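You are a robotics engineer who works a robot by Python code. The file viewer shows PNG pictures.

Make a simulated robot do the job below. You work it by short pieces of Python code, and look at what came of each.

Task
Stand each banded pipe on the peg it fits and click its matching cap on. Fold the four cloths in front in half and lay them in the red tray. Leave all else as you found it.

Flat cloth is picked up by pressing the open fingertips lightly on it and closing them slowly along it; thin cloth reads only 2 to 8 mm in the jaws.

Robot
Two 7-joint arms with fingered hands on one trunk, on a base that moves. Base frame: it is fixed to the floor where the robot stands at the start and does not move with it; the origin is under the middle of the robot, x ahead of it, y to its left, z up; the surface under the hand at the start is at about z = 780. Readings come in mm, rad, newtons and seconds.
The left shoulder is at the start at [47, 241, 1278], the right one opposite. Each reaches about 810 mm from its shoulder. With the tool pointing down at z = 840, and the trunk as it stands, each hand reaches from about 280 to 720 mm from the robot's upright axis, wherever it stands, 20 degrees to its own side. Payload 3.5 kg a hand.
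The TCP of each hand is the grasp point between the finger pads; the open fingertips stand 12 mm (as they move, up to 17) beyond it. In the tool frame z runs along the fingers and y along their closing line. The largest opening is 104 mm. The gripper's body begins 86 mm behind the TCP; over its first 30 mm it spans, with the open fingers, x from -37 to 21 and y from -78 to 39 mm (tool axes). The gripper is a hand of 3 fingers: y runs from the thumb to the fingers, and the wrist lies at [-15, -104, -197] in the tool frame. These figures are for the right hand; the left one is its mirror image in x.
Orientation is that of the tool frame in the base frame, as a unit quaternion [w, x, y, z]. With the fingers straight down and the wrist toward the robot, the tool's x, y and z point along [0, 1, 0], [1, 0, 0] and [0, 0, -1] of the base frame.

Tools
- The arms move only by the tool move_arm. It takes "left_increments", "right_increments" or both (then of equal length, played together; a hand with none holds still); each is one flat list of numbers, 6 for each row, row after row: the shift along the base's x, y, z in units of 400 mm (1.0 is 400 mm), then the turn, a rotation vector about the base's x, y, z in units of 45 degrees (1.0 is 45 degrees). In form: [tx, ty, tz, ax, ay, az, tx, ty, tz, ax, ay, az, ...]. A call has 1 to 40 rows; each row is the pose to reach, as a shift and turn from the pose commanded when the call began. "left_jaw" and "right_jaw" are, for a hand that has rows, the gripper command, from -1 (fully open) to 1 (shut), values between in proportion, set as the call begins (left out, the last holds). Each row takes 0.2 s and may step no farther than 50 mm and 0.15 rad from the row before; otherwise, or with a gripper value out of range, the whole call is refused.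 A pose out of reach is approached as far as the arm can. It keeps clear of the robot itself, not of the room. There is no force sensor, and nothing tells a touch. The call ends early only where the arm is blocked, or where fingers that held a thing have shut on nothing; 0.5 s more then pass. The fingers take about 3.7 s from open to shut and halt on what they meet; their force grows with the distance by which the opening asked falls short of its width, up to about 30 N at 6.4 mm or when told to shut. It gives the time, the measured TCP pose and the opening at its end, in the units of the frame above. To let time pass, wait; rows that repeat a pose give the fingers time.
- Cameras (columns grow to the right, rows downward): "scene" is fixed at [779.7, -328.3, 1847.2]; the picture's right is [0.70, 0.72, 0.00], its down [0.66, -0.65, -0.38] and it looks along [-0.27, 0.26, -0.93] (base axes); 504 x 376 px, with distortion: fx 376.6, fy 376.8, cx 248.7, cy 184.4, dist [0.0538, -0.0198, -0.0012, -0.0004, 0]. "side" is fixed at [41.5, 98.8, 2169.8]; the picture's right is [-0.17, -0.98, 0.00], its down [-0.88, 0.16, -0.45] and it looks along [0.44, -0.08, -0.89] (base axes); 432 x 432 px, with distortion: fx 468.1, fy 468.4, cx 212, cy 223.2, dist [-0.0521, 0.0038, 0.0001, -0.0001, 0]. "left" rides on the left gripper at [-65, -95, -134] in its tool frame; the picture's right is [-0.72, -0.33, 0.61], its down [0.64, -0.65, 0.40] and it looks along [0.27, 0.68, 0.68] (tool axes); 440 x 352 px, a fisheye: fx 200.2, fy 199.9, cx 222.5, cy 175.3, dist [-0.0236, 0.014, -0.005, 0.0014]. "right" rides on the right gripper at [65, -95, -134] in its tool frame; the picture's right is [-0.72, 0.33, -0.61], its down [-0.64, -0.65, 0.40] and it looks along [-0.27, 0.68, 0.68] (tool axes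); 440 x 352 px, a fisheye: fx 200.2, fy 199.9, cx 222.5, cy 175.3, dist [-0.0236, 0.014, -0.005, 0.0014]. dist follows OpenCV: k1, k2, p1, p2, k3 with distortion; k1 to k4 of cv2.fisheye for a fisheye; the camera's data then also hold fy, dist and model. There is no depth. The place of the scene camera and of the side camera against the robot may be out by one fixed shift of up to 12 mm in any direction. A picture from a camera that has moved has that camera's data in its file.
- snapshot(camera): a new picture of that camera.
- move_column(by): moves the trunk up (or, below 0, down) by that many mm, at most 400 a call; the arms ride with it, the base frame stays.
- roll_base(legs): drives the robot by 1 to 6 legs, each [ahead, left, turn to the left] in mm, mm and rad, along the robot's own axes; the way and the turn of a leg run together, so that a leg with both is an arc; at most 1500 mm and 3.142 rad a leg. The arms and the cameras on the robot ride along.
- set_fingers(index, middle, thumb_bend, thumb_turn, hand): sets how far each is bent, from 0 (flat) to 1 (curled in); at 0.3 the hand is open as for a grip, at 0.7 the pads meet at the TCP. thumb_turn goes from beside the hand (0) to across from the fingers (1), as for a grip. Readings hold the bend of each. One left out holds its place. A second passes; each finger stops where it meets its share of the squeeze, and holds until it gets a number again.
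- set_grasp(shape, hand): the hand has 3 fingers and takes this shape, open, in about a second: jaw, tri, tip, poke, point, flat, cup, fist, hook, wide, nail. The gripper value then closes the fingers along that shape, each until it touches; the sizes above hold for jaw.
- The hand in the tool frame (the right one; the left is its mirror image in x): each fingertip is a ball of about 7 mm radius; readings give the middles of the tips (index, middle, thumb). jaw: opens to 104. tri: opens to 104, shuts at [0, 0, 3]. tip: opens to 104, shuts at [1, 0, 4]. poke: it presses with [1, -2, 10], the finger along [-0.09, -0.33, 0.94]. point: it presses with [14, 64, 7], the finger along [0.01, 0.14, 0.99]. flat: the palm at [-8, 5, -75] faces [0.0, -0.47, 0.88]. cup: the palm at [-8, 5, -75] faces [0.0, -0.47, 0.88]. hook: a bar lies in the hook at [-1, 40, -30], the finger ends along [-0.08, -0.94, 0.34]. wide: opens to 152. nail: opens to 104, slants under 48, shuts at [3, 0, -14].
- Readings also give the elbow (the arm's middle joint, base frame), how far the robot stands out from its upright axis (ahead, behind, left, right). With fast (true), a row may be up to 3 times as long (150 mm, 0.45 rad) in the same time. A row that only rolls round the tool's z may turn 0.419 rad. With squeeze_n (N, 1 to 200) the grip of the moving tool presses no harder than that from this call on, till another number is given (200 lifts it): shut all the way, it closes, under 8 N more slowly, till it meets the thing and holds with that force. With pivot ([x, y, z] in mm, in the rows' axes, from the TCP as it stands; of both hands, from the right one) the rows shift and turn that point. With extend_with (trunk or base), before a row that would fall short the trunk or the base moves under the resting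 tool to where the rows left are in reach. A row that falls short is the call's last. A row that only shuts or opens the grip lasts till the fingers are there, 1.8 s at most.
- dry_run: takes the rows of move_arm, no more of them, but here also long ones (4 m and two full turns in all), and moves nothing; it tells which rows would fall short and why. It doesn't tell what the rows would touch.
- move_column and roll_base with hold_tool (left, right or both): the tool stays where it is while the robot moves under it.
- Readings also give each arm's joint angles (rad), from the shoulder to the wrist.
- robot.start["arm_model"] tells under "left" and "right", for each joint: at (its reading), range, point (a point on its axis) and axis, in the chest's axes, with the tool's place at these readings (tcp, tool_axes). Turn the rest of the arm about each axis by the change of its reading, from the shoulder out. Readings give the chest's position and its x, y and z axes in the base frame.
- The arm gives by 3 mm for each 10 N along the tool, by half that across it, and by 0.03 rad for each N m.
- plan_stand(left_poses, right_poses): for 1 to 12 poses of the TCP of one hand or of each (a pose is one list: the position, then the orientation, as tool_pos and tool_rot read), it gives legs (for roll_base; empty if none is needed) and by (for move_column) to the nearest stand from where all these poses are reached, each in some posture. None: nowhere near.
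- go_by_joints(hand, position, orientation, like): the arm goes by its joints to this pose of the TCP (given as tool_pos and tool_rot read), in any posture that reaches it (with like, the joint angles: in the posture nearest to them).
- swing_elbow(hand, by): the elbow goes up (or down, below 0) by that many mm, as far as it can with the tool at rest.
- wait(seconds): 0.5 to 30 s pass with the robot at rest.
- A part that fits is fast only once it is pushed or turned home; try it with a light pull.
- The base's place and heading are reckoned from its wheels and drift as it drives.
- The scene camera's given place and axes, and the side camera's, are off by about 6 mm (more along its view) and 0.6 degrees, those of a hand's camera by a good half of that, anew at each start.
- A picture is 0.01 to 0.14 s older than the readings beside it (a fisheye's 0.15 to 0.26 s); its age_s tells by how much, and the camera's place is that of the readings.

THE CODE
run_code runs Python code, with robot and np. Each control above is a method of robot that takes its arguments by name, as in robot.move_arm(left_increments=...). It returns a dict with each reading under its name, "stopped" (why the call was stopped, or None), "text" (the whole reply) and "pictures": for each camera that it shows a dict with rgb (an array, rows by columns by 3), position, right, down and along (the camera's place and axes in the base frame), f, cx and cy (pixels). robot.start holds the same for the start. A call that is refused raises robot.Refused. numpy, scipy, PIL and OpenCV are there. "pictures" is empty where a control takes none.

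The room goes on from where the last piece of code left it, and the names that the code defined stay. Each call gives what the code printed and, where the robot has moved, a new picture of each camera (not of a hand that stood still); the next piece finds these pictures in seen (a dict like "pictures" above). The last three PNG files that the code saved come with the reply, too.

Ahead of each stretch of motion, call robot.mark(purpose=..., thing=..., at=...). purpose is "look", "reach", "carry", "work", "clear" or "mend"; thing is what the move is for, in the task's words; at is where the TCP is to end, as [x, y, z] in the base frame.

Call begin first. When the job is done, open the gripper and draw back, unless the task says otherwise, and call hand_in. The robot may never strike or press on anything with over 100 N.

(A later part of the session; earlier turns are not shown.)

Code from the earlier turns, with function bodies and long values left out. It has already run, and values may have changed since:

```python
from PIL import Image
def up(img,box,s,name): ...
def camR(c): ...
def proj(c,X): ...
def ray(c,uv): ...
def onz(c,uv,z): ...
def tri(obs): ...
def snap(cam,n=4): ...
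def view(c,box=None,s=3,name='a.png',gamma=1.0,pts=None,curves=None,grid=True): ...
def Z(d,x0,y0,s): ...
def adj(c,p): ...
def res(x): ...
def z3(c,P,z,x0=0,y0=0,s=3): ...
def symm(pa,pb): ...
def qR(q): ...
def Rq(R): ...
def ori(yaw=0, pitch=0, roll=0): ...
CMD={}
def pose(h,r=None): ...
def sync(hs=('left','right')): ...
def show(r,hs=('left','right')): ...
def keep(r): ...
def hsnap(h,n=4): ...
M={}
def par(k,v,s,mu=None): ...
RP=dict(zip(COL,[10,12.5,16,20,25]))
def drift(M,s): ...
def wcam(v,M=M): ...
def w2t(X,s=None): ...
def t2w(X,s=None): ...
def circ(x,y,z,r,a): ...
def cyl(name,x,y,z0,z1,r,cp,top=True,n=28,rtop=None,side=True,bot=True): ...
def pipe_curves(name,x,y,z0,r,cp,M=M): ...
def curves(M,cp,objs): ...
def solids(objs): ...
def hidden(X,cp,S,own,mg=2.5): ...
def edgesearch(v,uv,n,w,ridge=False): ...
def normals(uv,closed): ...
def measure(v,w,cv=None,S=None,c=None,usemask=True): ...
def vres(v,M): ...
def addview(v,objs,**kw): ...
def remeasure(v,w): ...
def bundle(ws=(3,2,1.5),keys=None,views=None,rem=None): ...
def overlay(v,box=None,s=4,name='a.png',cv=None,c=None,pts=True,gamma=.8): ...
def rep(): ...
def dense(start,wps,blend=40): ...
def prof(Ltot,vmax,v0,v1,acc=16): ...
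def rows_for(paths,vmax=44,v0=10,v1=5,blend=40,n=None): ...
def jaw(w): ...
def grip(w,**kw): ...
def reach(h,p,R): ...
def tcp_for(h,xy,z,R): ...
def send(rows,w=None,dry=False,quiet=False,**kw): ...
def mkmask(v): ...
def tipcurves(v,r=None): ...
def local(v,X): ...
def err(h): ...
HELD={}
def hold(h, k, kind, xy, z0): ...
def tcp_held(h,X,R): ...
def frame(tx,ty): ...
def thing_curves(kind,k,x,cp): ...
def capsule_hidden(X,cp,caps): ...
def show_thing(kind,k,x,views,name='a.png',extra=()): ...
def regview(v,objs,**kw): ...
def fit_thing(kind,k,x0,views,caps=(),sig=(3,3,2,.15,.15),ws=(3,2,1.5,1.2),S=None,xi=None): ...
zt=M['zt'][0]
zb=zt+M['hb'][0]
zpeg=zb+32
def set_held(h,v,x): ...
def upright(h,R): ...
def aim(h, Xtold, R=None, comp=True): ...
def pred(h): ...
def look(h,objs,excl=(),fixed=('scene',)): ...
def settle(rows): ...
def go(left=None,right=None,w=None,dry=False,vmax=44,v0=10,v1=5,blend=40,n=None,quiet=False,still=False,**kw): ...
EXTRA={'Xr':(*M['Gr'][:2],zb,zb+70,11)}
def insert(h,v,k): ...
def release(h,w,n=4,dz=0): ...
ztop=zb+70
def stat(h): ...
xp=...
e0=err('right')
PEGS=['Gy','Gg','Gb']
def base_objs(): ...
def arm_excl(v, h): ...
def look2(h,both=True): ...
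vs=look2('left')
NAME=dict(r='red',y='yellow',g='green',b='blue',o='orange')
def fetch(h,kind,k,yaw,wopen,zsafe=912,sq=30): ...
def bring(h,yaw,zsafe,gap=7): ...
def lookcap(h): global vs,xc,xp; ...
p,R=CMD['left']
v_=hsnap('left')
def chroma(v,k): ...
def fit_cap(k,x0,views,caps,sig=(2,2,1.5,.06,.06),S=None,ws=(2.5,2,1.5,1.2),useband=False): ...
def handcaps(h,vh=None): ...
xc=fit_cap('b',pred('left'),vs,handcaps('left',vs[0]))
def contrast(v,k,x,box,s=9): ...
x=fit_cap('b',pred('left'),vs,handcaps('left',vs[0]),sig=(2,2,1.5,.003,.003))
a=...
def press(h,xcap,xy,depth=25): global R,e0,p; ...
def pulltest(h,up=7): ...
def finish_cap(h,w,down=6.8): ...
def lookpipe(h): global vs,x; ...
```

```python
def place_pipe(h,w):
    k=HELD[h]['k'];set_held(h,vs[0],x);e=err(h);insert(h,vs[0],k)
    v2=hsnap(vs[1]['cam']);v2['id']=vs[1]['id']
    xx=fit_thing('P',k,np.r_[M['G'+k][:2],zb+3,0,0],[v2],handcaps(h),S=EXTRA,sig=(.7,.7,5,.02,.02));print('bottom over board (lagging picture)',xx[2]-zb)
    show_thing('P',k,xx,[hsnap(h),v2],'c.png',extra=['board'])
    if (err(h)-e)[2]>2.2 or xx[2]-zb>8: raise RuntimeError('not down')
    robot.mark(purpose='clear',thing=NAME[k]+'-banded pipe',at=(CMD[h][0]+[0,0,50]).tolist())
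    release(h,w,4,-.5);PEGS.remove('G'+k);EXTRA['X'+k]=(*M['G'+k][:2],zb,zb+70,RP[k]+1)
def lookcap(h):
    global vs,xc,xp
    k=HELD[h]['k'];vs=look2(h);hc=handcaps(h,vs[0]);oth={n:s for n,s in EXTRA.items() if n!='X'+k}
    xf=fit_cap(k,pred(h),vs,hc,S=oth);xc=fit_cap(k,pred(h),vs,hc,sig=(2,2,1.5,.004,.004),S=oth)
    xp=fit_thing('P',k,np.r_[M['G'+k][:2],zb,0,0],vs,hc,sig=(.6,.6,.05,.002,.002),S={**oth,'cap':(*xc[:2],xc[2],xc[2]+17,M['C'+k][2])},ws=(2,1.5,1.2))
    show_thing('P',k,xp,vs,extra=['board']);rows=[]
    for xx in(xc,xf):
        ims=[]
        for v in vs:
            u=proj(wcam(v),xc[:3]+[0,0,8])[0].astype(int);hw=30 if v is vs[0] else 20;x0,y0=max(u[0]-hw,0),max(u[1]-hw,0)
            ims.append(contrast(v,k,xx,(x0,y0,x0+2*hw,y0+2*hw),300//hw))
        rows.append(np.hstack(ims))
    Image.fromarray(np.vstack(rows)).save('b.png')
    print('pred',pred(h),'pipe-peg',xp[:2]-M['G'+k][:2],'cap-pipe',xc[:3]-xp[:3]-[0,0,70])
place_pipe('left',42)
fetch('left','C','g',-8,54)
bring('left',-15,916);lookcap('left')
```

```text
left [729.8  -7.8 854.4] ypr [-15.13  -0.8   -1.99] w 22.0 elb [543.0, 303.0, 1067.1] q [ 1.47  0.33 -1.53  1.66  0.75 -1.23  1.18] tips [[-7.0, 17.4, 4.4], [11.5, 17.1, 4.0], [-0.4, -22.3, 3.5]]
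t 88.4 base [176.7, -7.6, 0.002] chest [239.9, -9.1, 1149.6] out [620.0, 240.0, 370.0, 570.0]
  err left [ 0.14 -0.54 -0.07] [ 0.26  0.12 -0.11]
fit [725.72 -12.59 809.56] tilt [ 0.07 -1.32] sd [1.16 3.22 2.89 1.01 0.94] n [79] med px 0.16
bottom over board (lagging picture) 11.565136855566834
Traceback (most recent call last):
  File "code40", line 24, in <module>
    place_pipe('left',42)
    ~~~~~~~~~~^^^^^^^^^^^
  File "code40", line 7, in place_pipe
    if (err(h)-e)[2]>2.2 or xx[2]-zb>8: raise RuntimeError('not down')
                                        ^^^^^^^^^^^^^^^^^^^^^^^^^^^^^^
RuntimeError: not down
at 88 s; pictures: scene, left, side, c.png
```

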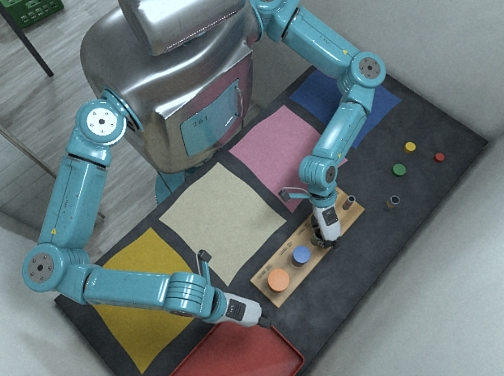

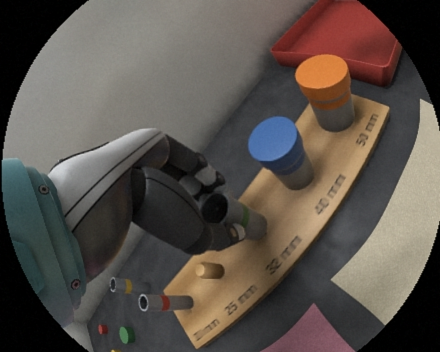

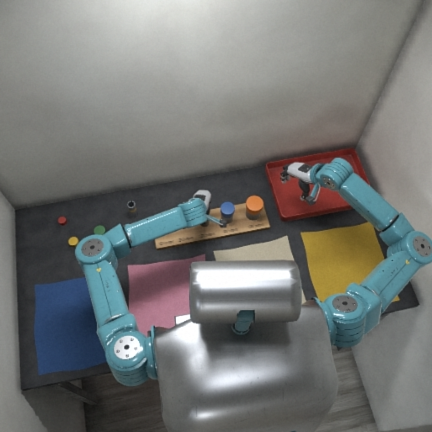

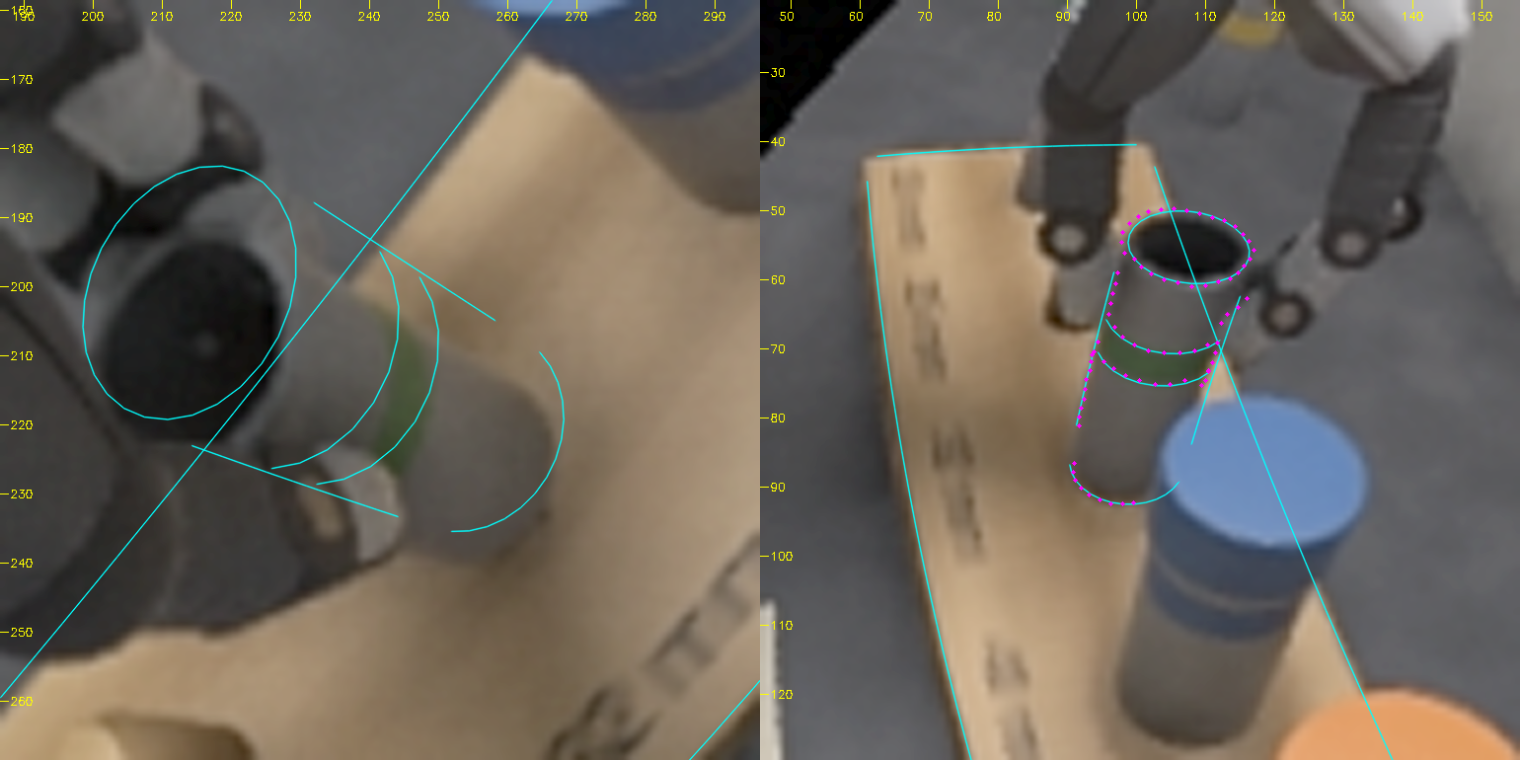

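```python
def let_go_pipe(h,w):
    k=HELD[h]['k']
    robot.mark(purpose='clear',thing=NAME[k]+'-banded pipe',at=(CMD[h][0]+[0,0,50]).tolist())
    release(h,w,4,-.5);PEGS.remove('G'+k);EXTRA['X'+k]=(*M['G'+k][:2],zb,zb+70,RP[k]+1)
let_go_pipe('left',42)
fetch('left','C','g',-8,54)
bring('left',-15,916);lookcap('left')
```

```text
open 41.2
left [759.3 337.7 793.5] ypr [-8.11  0.09 -0.08] w 52.0 elb [417.0, 481.0, 1077.0] q [ 1.33  1.06 -1.5   1.58  0.98 -0.7   0.62] tips [[-6.5, 33.7, 3.6], [11.4, 34.0, 3.8], [0.1, -34.8, 3.2]]
t 93.5 base [176.7, -7.6, 0.002] chest [240.0, -9.1, 1149.3] out [650.0, 240.0, 550.0, 570.0]
  err left [ 0.34 -0.09  0.02] [-0.09 -0.08 -0.11]
left [759.1 337.7 793.8] ypr [-8.03  0.09 -0.08] w 28.1 elb [417.0, 481.0, 1077.0] q [ 1.33  1.06 -1.5   1.58  0.98 -0.7   0.62] tips [[-6.3, 22.2, 4.2], [9.7, 22.0, 3.0], [-0.1, -22.3, 2.9]]
t 95.2 base [176.7, -7.6, 0.002] chest [240.0, -9.1, 1149.3] out [650.0, 240.0, 550.0, 570.0]
  err left [ 0.14 -0.09  0.32] [-0.09 -0.08 -0.03]
left [728.2  -6.6 888.6] ypr [-15.11   0.32   0.04] w 28.4 elb [547.0, 303.0, 1084.0] q [ 1.53  0.33 -1.5   1.71  0.77 -1.31  1.18] tips [[-5.2, 22.4, 2.7], [12.1, 21.7, 3.6], [-0.1, -22.3, 2.9]]
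t 98.7 base [176.7, -7.6, 0.002] chest [240.0, -9.1, 1149.5] out [620.0, 240.0, 370.0, 570.0]
  err left [ 0.12 -0.46 -0.21] [-0.04 -0.32 -0.11]
median res px [0.09]
view corr [ 0.05 -0.02  0.    0.03  0.56  0.21]
median res px [0.08]
view corr [ 0.01  0.03  0.02 -0.27  0.04  0.07]
cap [728.25  -2.92 874.48] tilt [ 1.81 -1.67] sd [0.89 0.49 0.59 1.61 2.34] n [31, 53] med px 0.21
cap [727.78  -3.28 874.68] tilt [ 0.26 -0.33] sd [0.65 0.48 0.66 1.38 0.51] n [33, 52] med px 0.23
fit [727.49  -5.07 797.99] tilt [-0.01 -0.03] sd [0.25 0.23 0.1  0.21 0.24] n [62, 62] med px 0.17
pred [727.36  -4.44 874.89   0.    -0.  ] pipe-peg [-0.06 -0.8 ] cap-pipe [0.28 1.79 6.69]
at 99 s; pictures: scene, left, side, a.png, b.png
```

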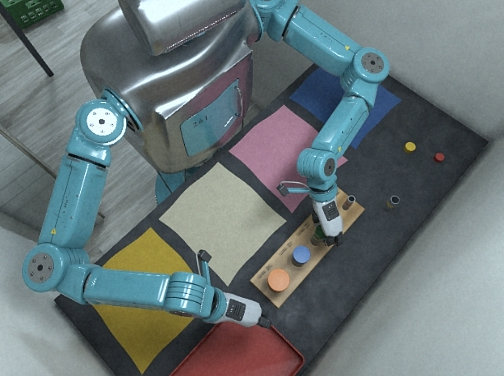

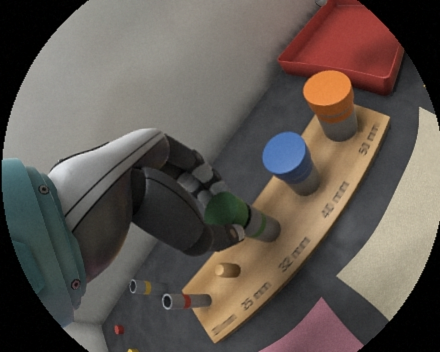

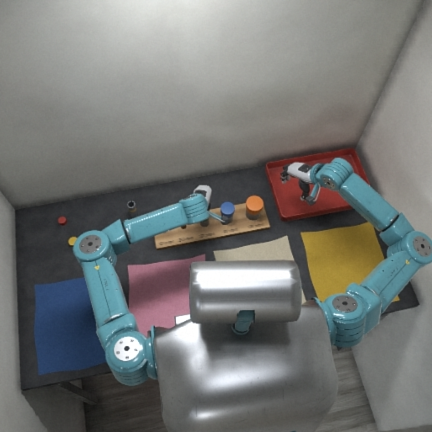

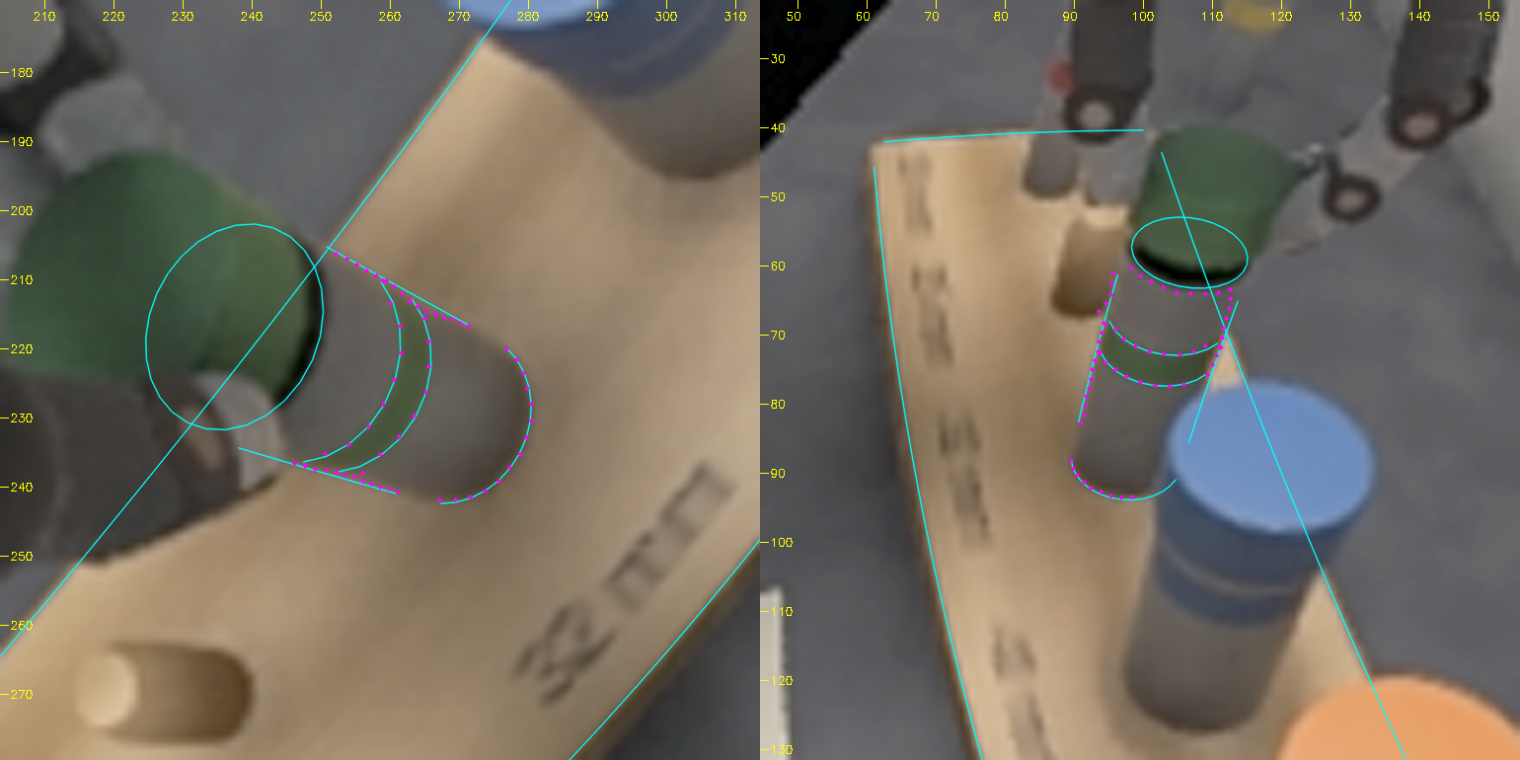

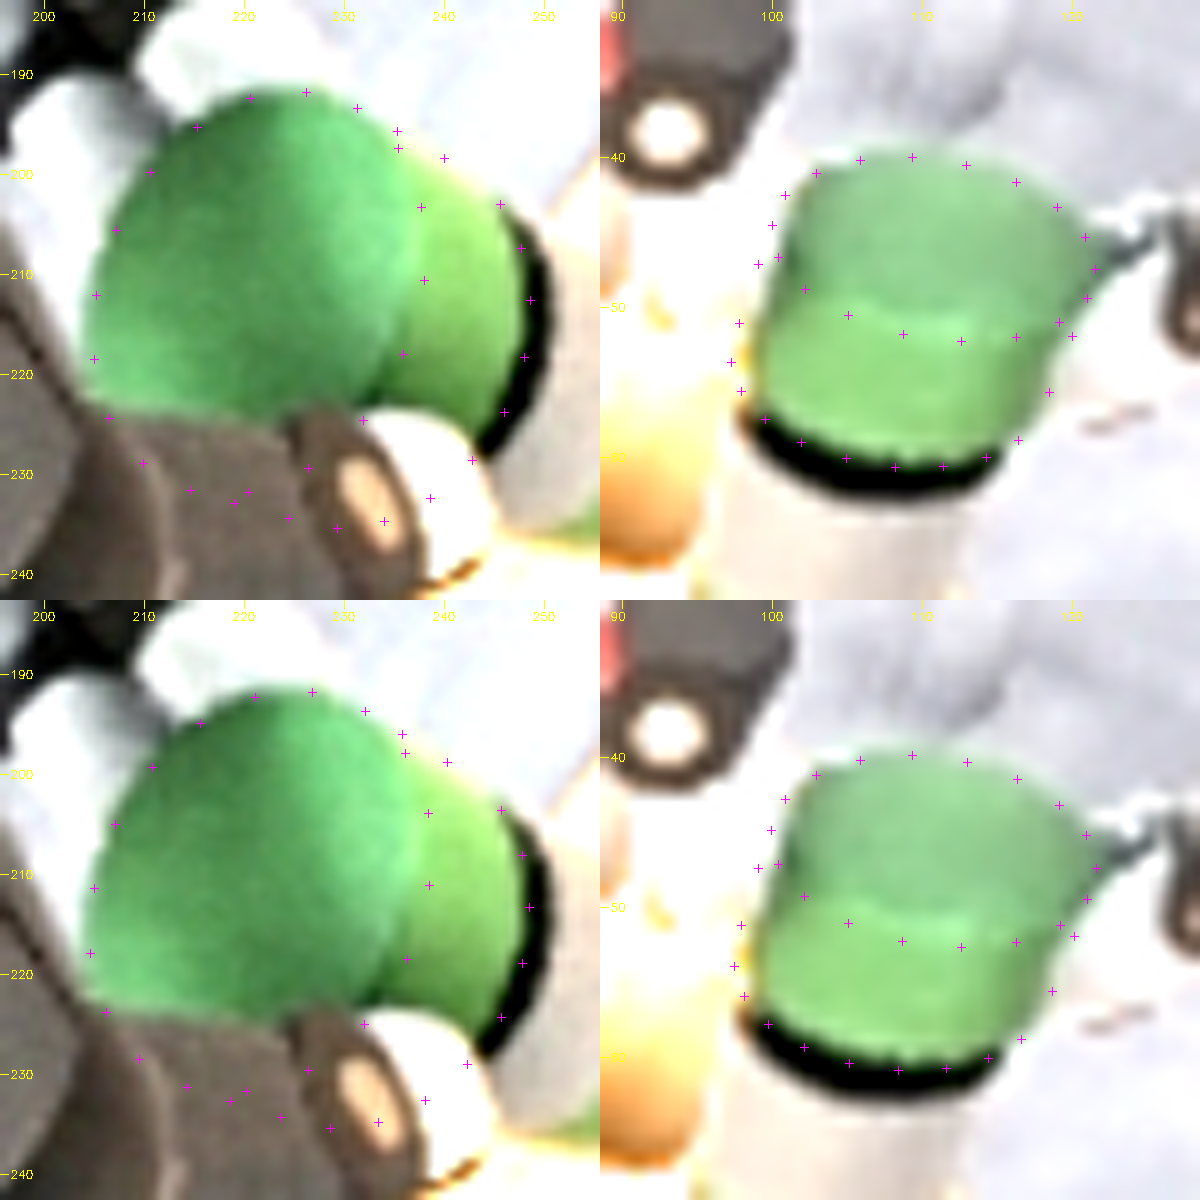

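```python
if press('left',np.array([727.9,-3.1,875.1,0,0]),[727.5,-4.8]): pulltest('left')
```

```text
left [728.1  -8.2 873.8] ypr [-15.11   0.32   0.04] w 28.6 elb [546.0, 301.0, 1081.0] q [ 1.52  0.32 -1.54  1.7   0.75 -1.28  1.2 ] tips [[-5.2, 22.4, 2.7], [12.1, 21.7, 3.6], [-0.1, -22.3, 2.9]]
t 100.3 base [176.7, -7.6, 0.002] chest [239.8, -9.1, 1150.0] out [620.0, 240.0, 360.0, 570.0]
  err left [ 0.41 -0.36  0.09] [-0.05 -0.37 -0.11]
   depth of rim by arm 7.3 give [0.29 0.   0.2 ]
left [728.1  -9.  865.7] ypr [-15.11   0.64   0.09] w 28.6 elb [545.0, 299.0, 1075.0] q [ 1.5   0.32 -1.54  1.68  0.73 -1.27  1.2 ] tips [[-6.4, 20.9, 3.7], [11.1, 21.2, 3.5], [0.7, -21.6, 2.4]]
t 101.6 base [176.7, -7.6, 0.002] chest [238.2, -8.9, 1150.3] out [620.0, 240.0, 360.0, 570.0]
  err left [ 0.41 -1.16  8.99] [-0.09 -0.69 -0.11]
   depth of rim by arm 15.4 give [ 0.29 -0.8   9.1 ]
left [727.8  -8.4 872.7] ypr [-15.21  -0.02   0.16] w 27.0 elb [546.0, 300.0, 1079.0] q [ 1.51  0.32 -1.53  1.69  0.75 -1.29  1.19] tips [[-6.7, 20.8, 4.3], [10.6, 22.5, 4.9], [0.7, -21.6, 2.4]]
t 102.7 base [176.7, -7.6, 0.002] chest [239.9, -9.1, 1149.9] out [620.0, 240.0, 360.0, 570.0]
  err left [ 0.11 -0.56 -0.11] [ 0.15 -0.07 -0.21]
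   depth of rim by arm 8.1 give [-0.11 -0.2   0.3 ]
at 103 s; pictures: scene, left, side, a.png
```

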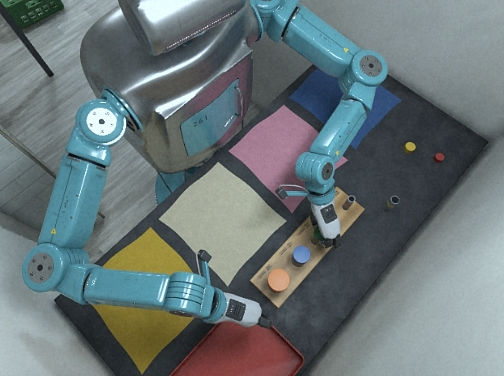

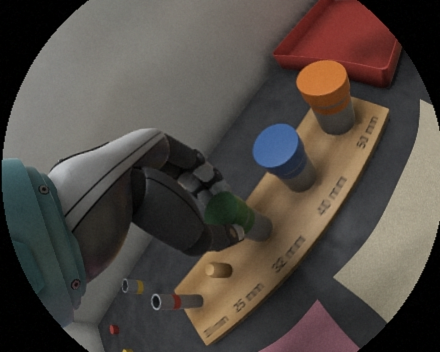

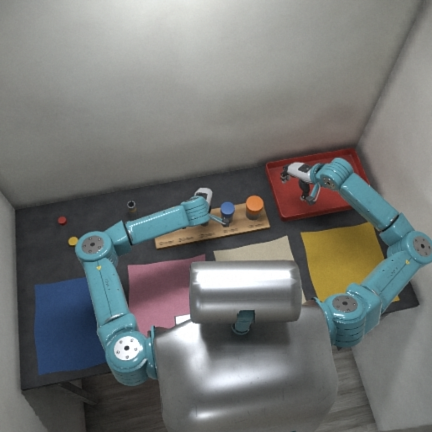

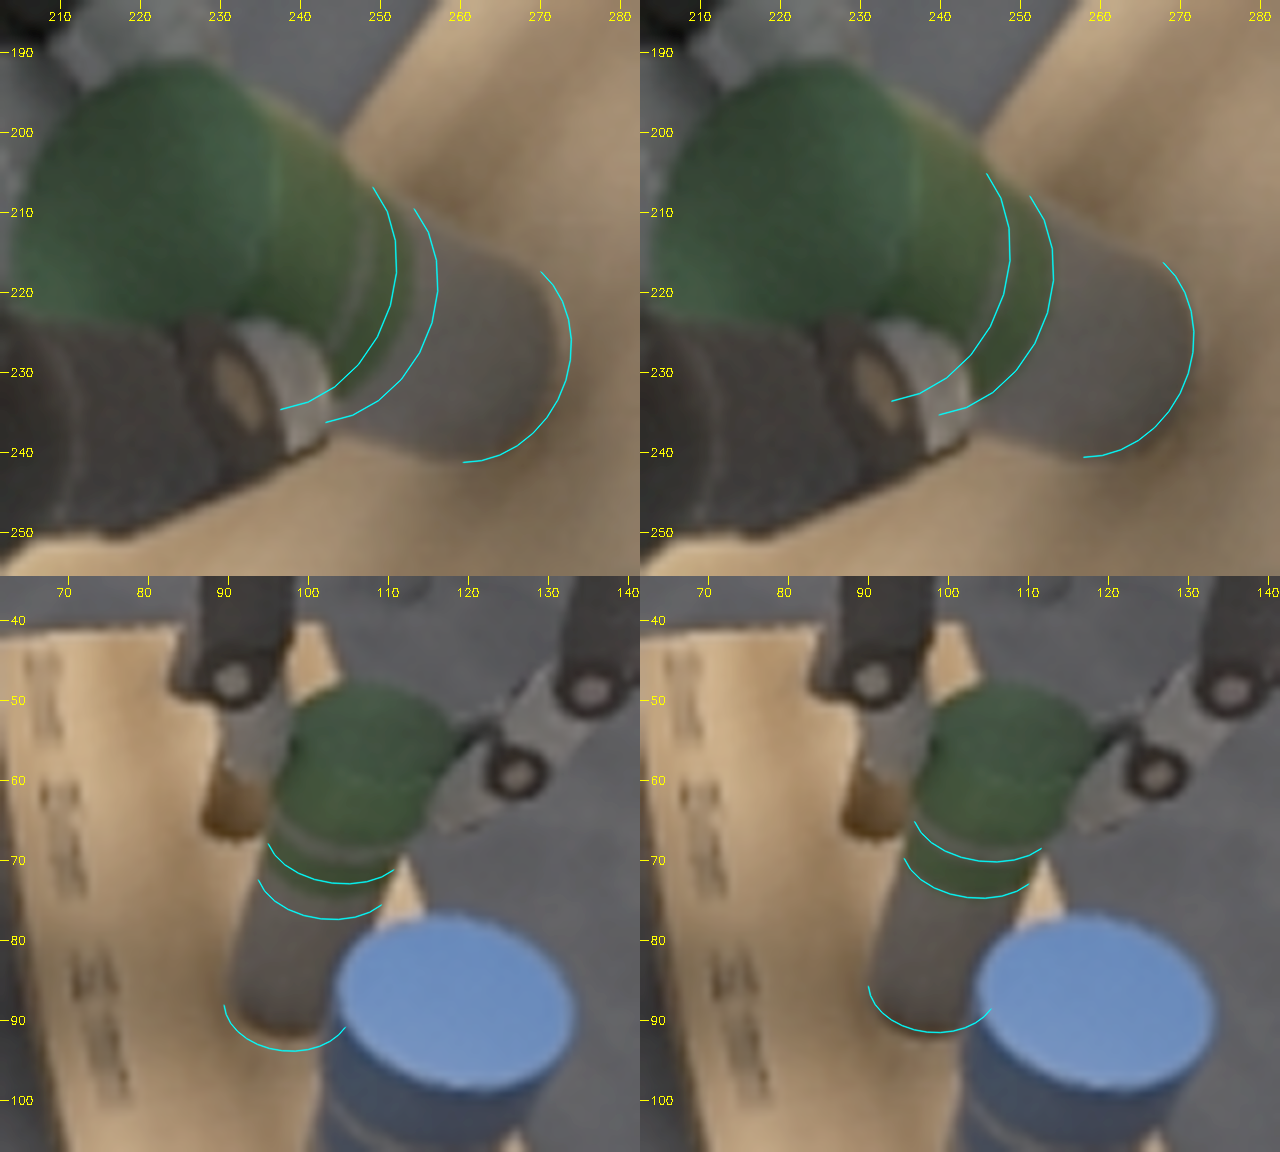

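```python
finish_cap('left',44,6.2)
fetch('left','P','y',-8,44,sq=14)
bring('left',-8,944,gap=9);lookpipe('left')
```

```text
set down [ 0.11 -0.76  0.79]
open 43.9
left [808.7 220.1 836.4] ypr [-8.19  0.09 -0.08] w 43.9 elb [487.0, 418.0, 1077.0] q [ 1.44  0.76 -1.48  1.51  0.91 -0.93  0.78] tips [[-5.5, 29.4, 4.8], [11.1, 29.3, 3.5], [-0.2, -29.5, 2.1]]
t 108.4 base [176.7, -7.6, 0.002] chest [239.9, -9.1, 1149.8] out [700.0, 240.0, 490.0, 570.0]
  err left [ 0.37 -0.6  -0.58] [-0.09 -0.08 -0.19]
left [808.5 220.3 836.5] ypr [-8.19  0.09 -0.08] w 17.8 elb [487.0, 418.0, 1077.0] q [ 1.44  0.76 -1.48  1.51  0.91 -0.93  0.79] tips [[-5.9, 15.4, 3.7], [10.7, 14.2, 3.6], [-0.7, -16.5, 2.5]]
t 110.3 base [176.7, -7.6, 0.002] chest [239.9, -9.1, 1149.8] out [690.0, 240.0, 490.0, 570.0]
  err left [ 0.17 -0.4  -0.48] [-0.09 -0.08 -0.19]
left [726.3  62.3 895.3] ypr [-8.19  0.09 -0.08] w 17.6 elb [530.0, 356.0, 1096.0] q [ 1.56  0.52 -1.52  1.85  0.79 -1.35  1.25] tips [[-7.3, 14.1, 3.9], [10.7, 14.2, 3.6], [-0.7, -16.5, 2.5]]
t 112.9 base [176.7, -7.6, 0.002] chest [239.8, -9.1, 1150.0] out [620.0, 240.0, 420.0, 570.0]
  err left [ 0.34 -0.93 -0.21] [-0.09 -0.08 -0.19]
median res px [0.11]
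view corr [ 0.04 -0.01  0.   -0.07  0.52  0.31]
median res px [0.08]
view corr [ 0.    0.03  0.01 -0.26  0.06  0.  ]
fit [724.75  65.65 839.5 ] tilt [0.83 0.57] sd [0.55 0.45 0.49 0.47 0.49] n [57, 79] med px 0.14
pipe-peg [-0.33  0.11  9.51]
at 113 s; pictures: scene, left, side, a.png
```

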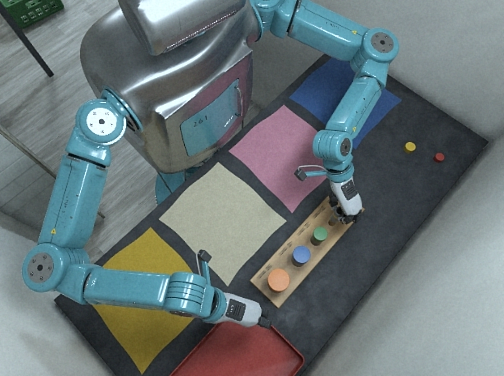

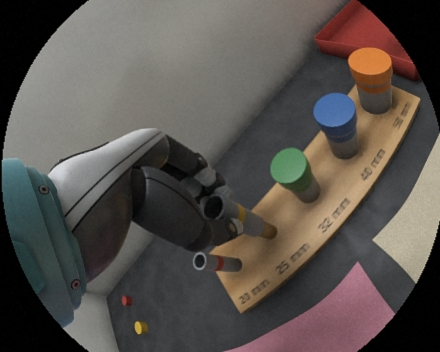

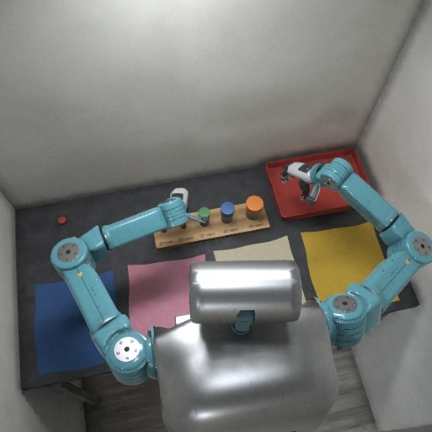

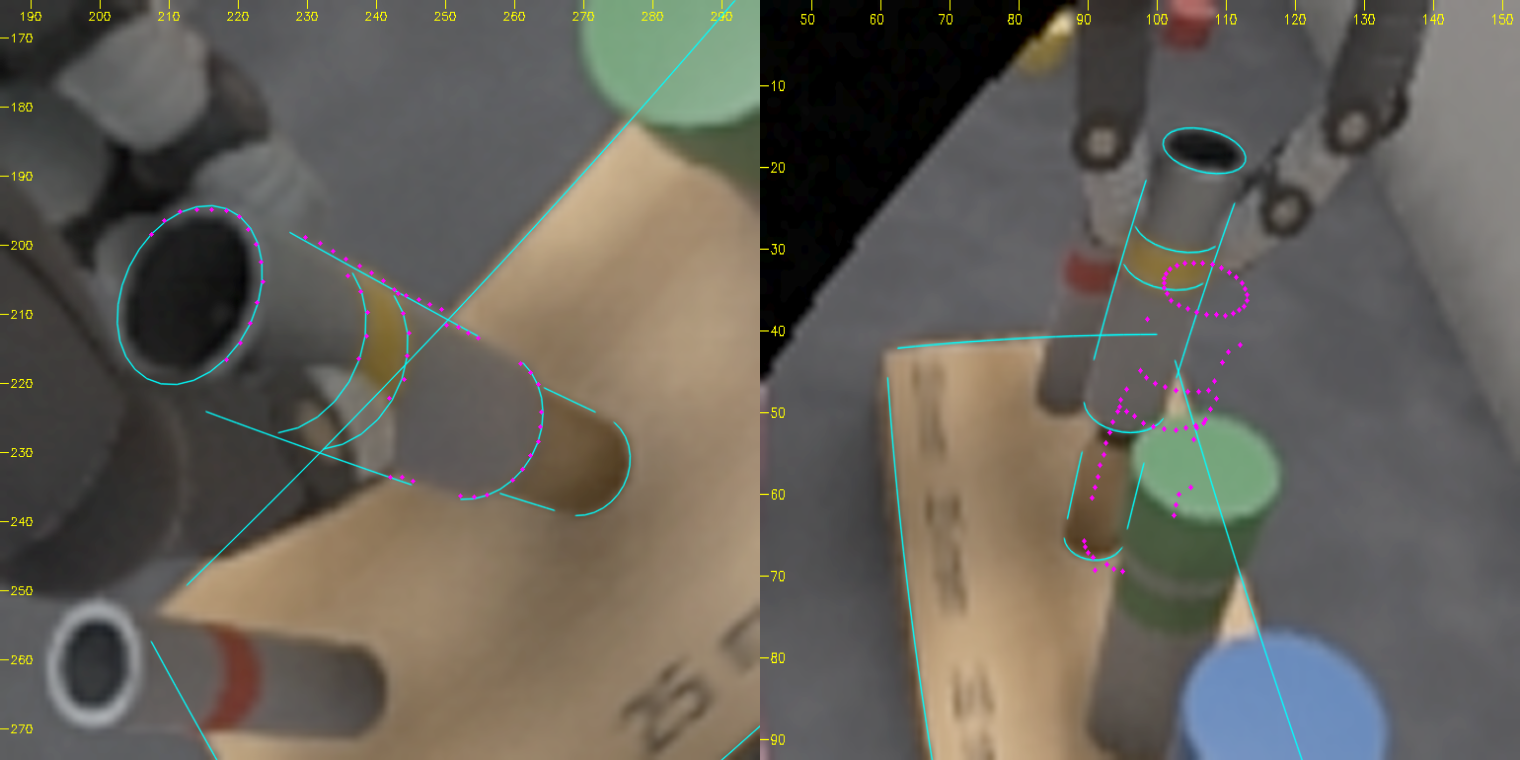

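```python
set_held('left',vs[0],x);e=err('left');insert('left',vs[0],'y')
v2=hsnap('left');xx=fit_thing('P','y',pred('left'),[v2],handcaps('left'),sig=(.5,.5,3,.01,.01));print(xx[:3]-pred('left')[:3]);show_thing('P','y',xx,[v2],'c.png')
assert (err('left')-e)[2]<2 and xx[2]-pred('left')[2]<3
let_go_pipe('left',38)
fetch('left','C','y',6,48)
bring('left',-8,916);lookcap('left')
```

```text
left [725.8  63.5 854. ] ypr [-8.18  0.69 -0.6 ] w 17.6 elb [524.0, 357.0, 1072.0] q [ 1.47  0.52 -1.55  1.83  0.68 -1.28  1.28] tips [[-7.3, 14.1, 3.9], [10.7, 14.2, 3.6], [-0.7, -16.5, 2.5]]
t 115.2 base [176.7, -7.6, 0.002] chest [239.8, -9.1, 1150.0] out [620.0, 240.0, 420.0, 570.0]
  err left [ 0.03 -0.41 -0.22] [ 0.12 -0.06 -0.19]
fit [724.6   66.02 798.76] tilt [0.11 0.11] sd [1.16 0.56 2.01 0.48 0.67] n [54] med px 0.18
[-0.31  0.2   0.14]
open 36.7
left [735.9 424.8 793.2] ypr [ 6.    0.16 -0.01] w 45.9 elb [380.0, 504.0, 1092.0] q [ 1.32  1.21 -1.53  1.58  0.93 -0.69  0.8 ] tips [[-7.2, 30.7, 3.7], [10.8, 30.8, 3.7], [0.2, -32.2, 3.3]]
t 120.8 base [176.7, -7.6, 0.002] chest [239.8, -9.1, 1150.1] out [630.0, 240.0, 570.0, 570.0]
  err left [ 0.3  -0.28 -0.28] [ 0.01 -0.16  0.  ]
left [736.  424.7 793.7] ypr [6.   0.09 0.08] w 19.8 elb [380.0, 504.0, 1092.0] q [ 1.32  1.21 -1.53  1.58  0.93 -0.69  0.8 ] tips [[-6.3, 18.3, 4.1], [11.6, 17.4, 4.0], [-0.5, -18.6, 2.6]]
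t 122.7 base [176.7, -7.6, 0.002] chest [239.7, -9.1, 1150.1] out [620.0, 240.0, 570.0, 570.0]
  err left [ 0.4  -0.38  0.22] [ 0.09 -0.08  0.  ]
left [726.1  62.6 888.7] ypr [-8.28 -0.    0.  ] w 18.4 elb [529.0, 356.0, 1090.0] q [ 1.54  0.52 -1.51  1.85  0.77 -1.34  1.25] tips [[-7.9, 15.7, 4.0], [10.1, 16.7, 3.8], [-0.8, -18.5, 2.5]]
t 126.0 base [176.7, -7.6, 0.002] chest [240.0, -9.2, 1149.5] out [620.0, 240.0, 420.0, 570.0]
  err left [ 0.02 -0.75 -0.01] [-0.   -0.   -0.28]
median res px [0.11]
view corr [ 0.03  0.   -0.01 -0.14  0.37  0.21]
median res px [0.08]
view corr [-0.02  0.03  0.   -0.2   0.04 -0.04]
cap [724.6   64.71 875.23] tilt [-1.02  0.14] sd [0.69 0.37 0.45 1.17 2.18] n [33, 53] med px 0.24
cap [724.48  64.75 875.25] tilt [-0.17 -0.13] sd [0.51 0.33 0.41 0.53 0.5 ] n [31, 51] med px 0.29
fit [724.41  66.27 797.99] tilt [-0.   -0.02] sd [0.28 0.26 0.1  0.21 0.22] n [60, 56] med px 0.15
pred [724.95  65.18 874.88  -0.    -0.  ] pipe-peg [-0.67  0.73] cap-pipe [ 0.07 -1.53  7.26]
at 127 s; pictures: scene, left, side, c.png, a.png, b.png
```

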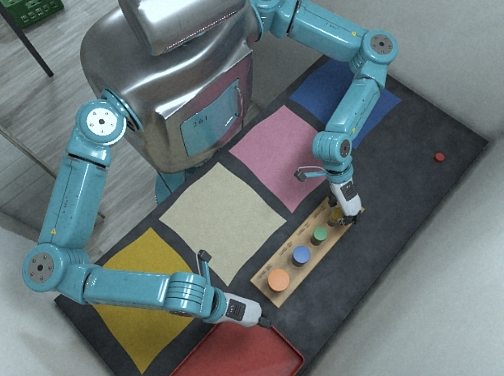

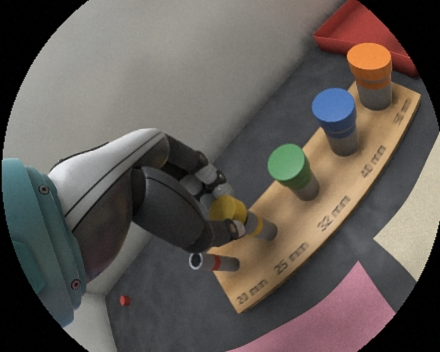

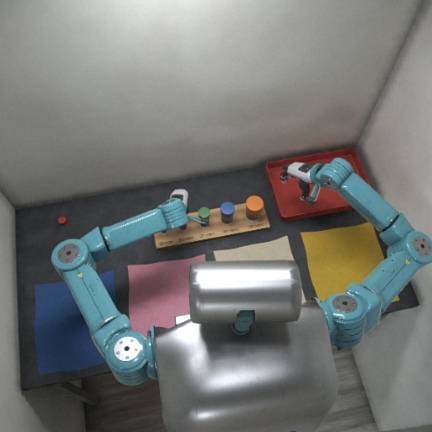

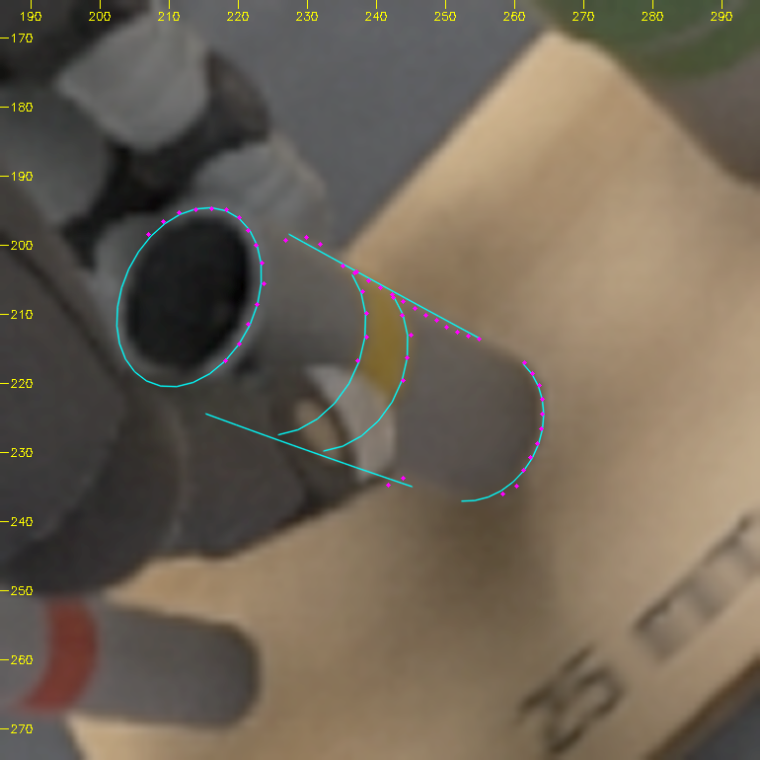

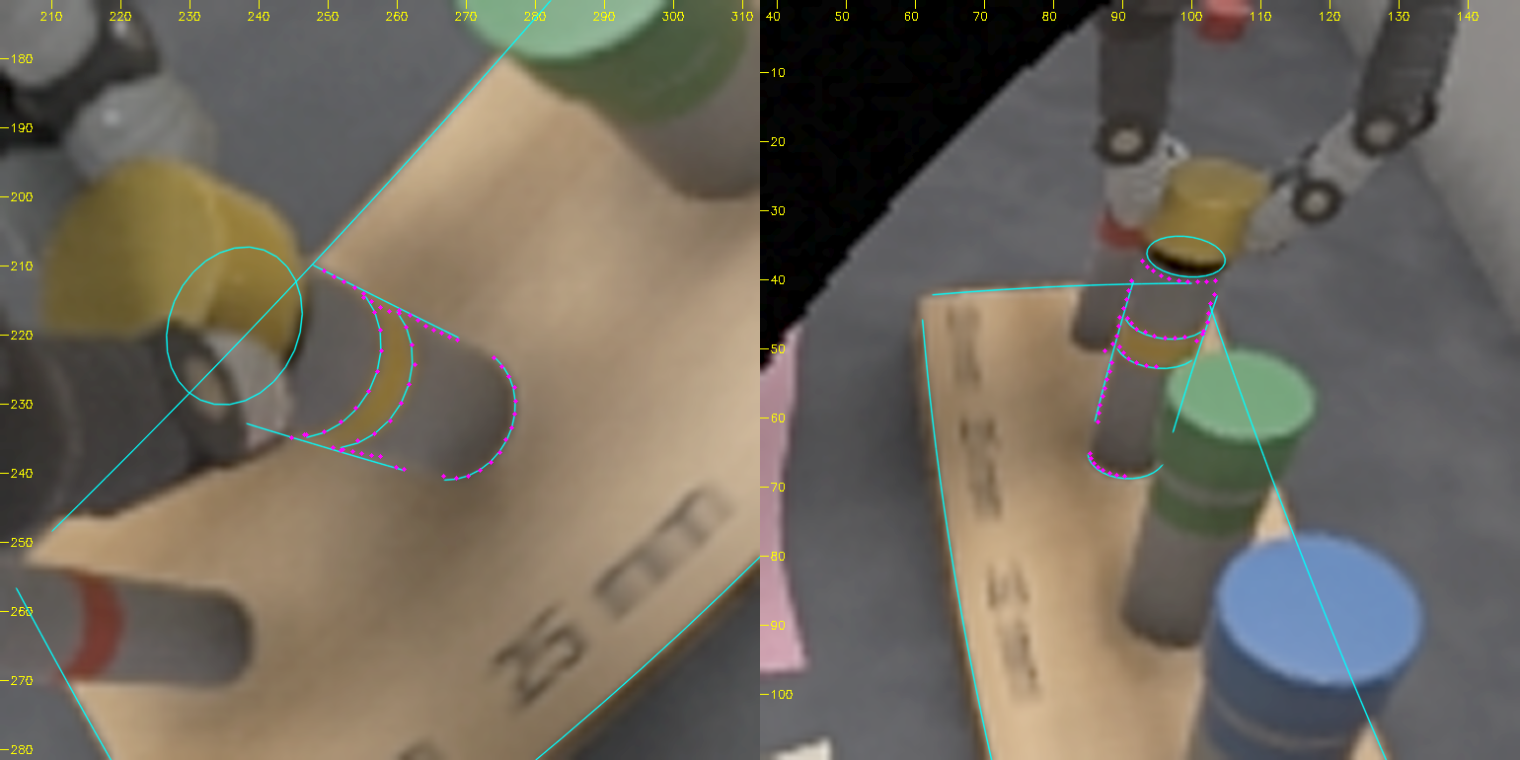

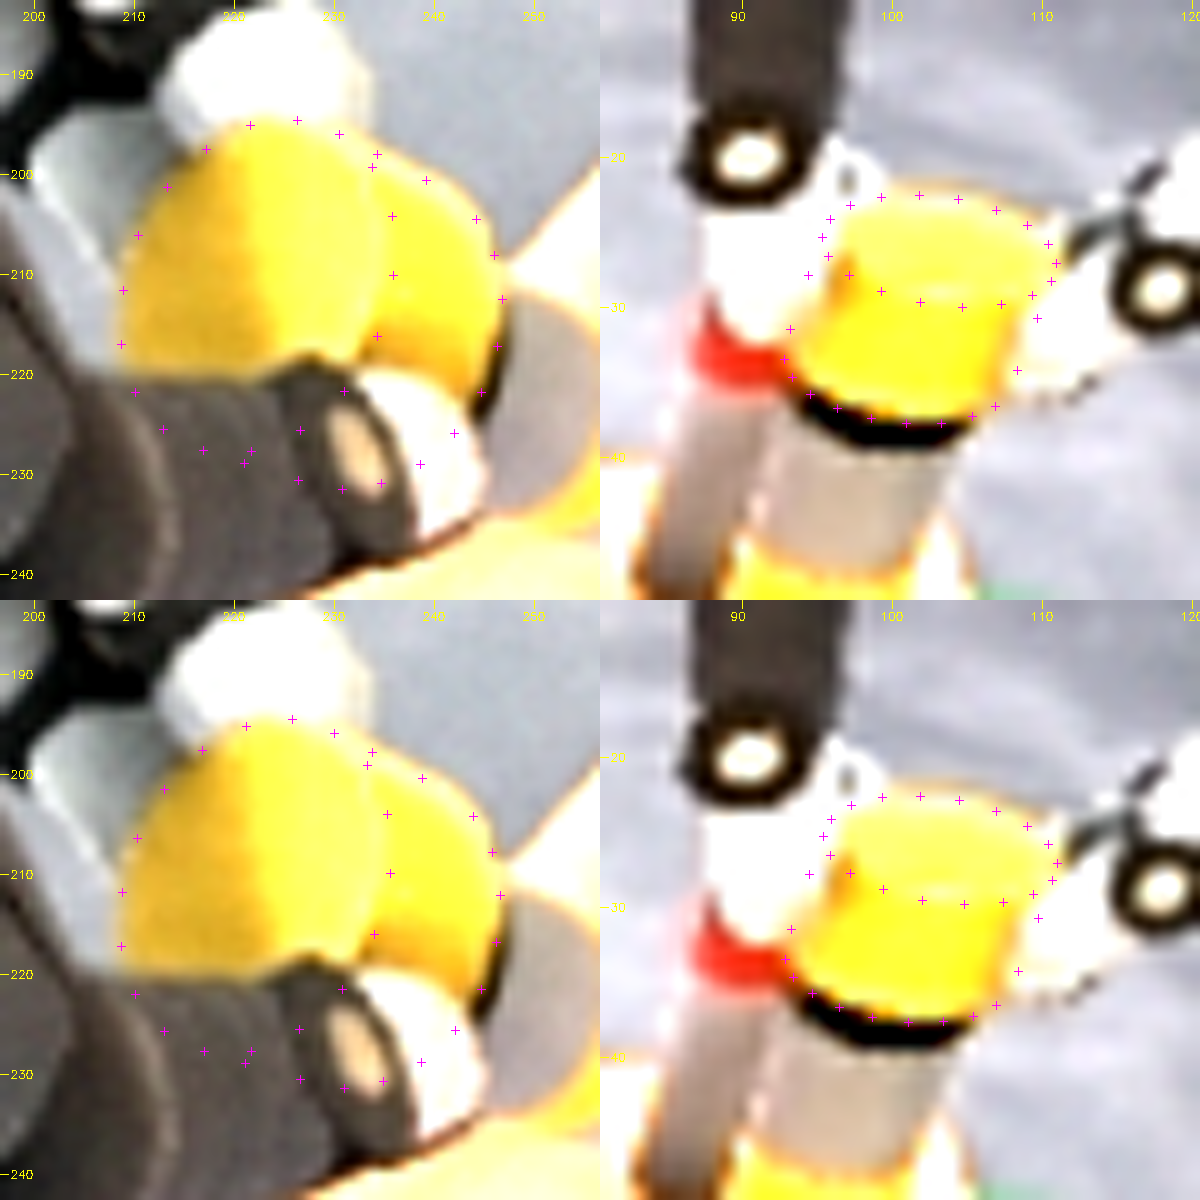

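```python
if press('left',np.array([724.6,64.9,875.5,0,0]),[724.6,66.0],depth=25.5): pulltest('left')
```

```text
left [726.5  64.1 872.6] ypr [-8.19  0.09 -0.08] w 18.5 elb [528.0, 356.0, 1085.0] q [ 1.52  0.52 -1.55  1.84  0.75 -1.31  1.27] tips [[-8.3, 17.3, 4.8], [10.1, 16.7, 3.8], [-3.2, -18.3, 2.9]]
t 127.7 base [176.7, -7.6, 0.002] chest [240.0, -9.1, 1149.5] out [620.0, 240.0, 420.0, 570.0]
  err left [ 0.41 -0.35 -0.61] [-0.1  -0.09 -0.19]
   depth of rim by arm 8.3 give [ 0.19  0.21 -0.49]
left [726.9  63.4 865.7] ypr [-8.27  0.75 -0.19] w 19.1 elb [527.0, 356.0, 1080.0] q [ 1.5   0.52 -1.55  1.83  0.72 -1.29  1.27] tips [[-8.4, 16.2, 3.3], [11.6, 15.0, 2.7], [-3.2, -18.3, 2.9]]
t 129.1 base [176.7, -7.6, 0.002] chest [238.4, -9.1, 1149.8] out [620.0, 240.0, 420.0, 570.0]
  err left [ 0.81 -1.05  9.99] [-0.31 -0.73 -0.28]
   depth of rim by arm 15.2 give [ 0.59 -0.49 10.11]
left [726.1  63.9 872.5] ypr [-8.19  0.16  0.01] w 18.9 elb [528.0, 356.0, 1083.0] q [ 1.52  0.52 -1.54  1.84  0.74 -1.31  1.26] tips [[-7.6, 16.4, 2.9], [10.9, 15.7, 4.0], [-2.0, -18.6, 2.6]]
t 130.1 base [176.7, -7.6, 0.002] chest [239.9, -9.1, 1149.5] out [620.0, 240.0, 420.0, 570.0]
  err left [ 0.01 -0.55 -0.31] [-0.03 -0.18 -0.19]
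   depth of rim by arm 8.4 give [ 0.09  0.11 -0.2 ]
at 131 s; pictures: scene, left, side, a.png
```

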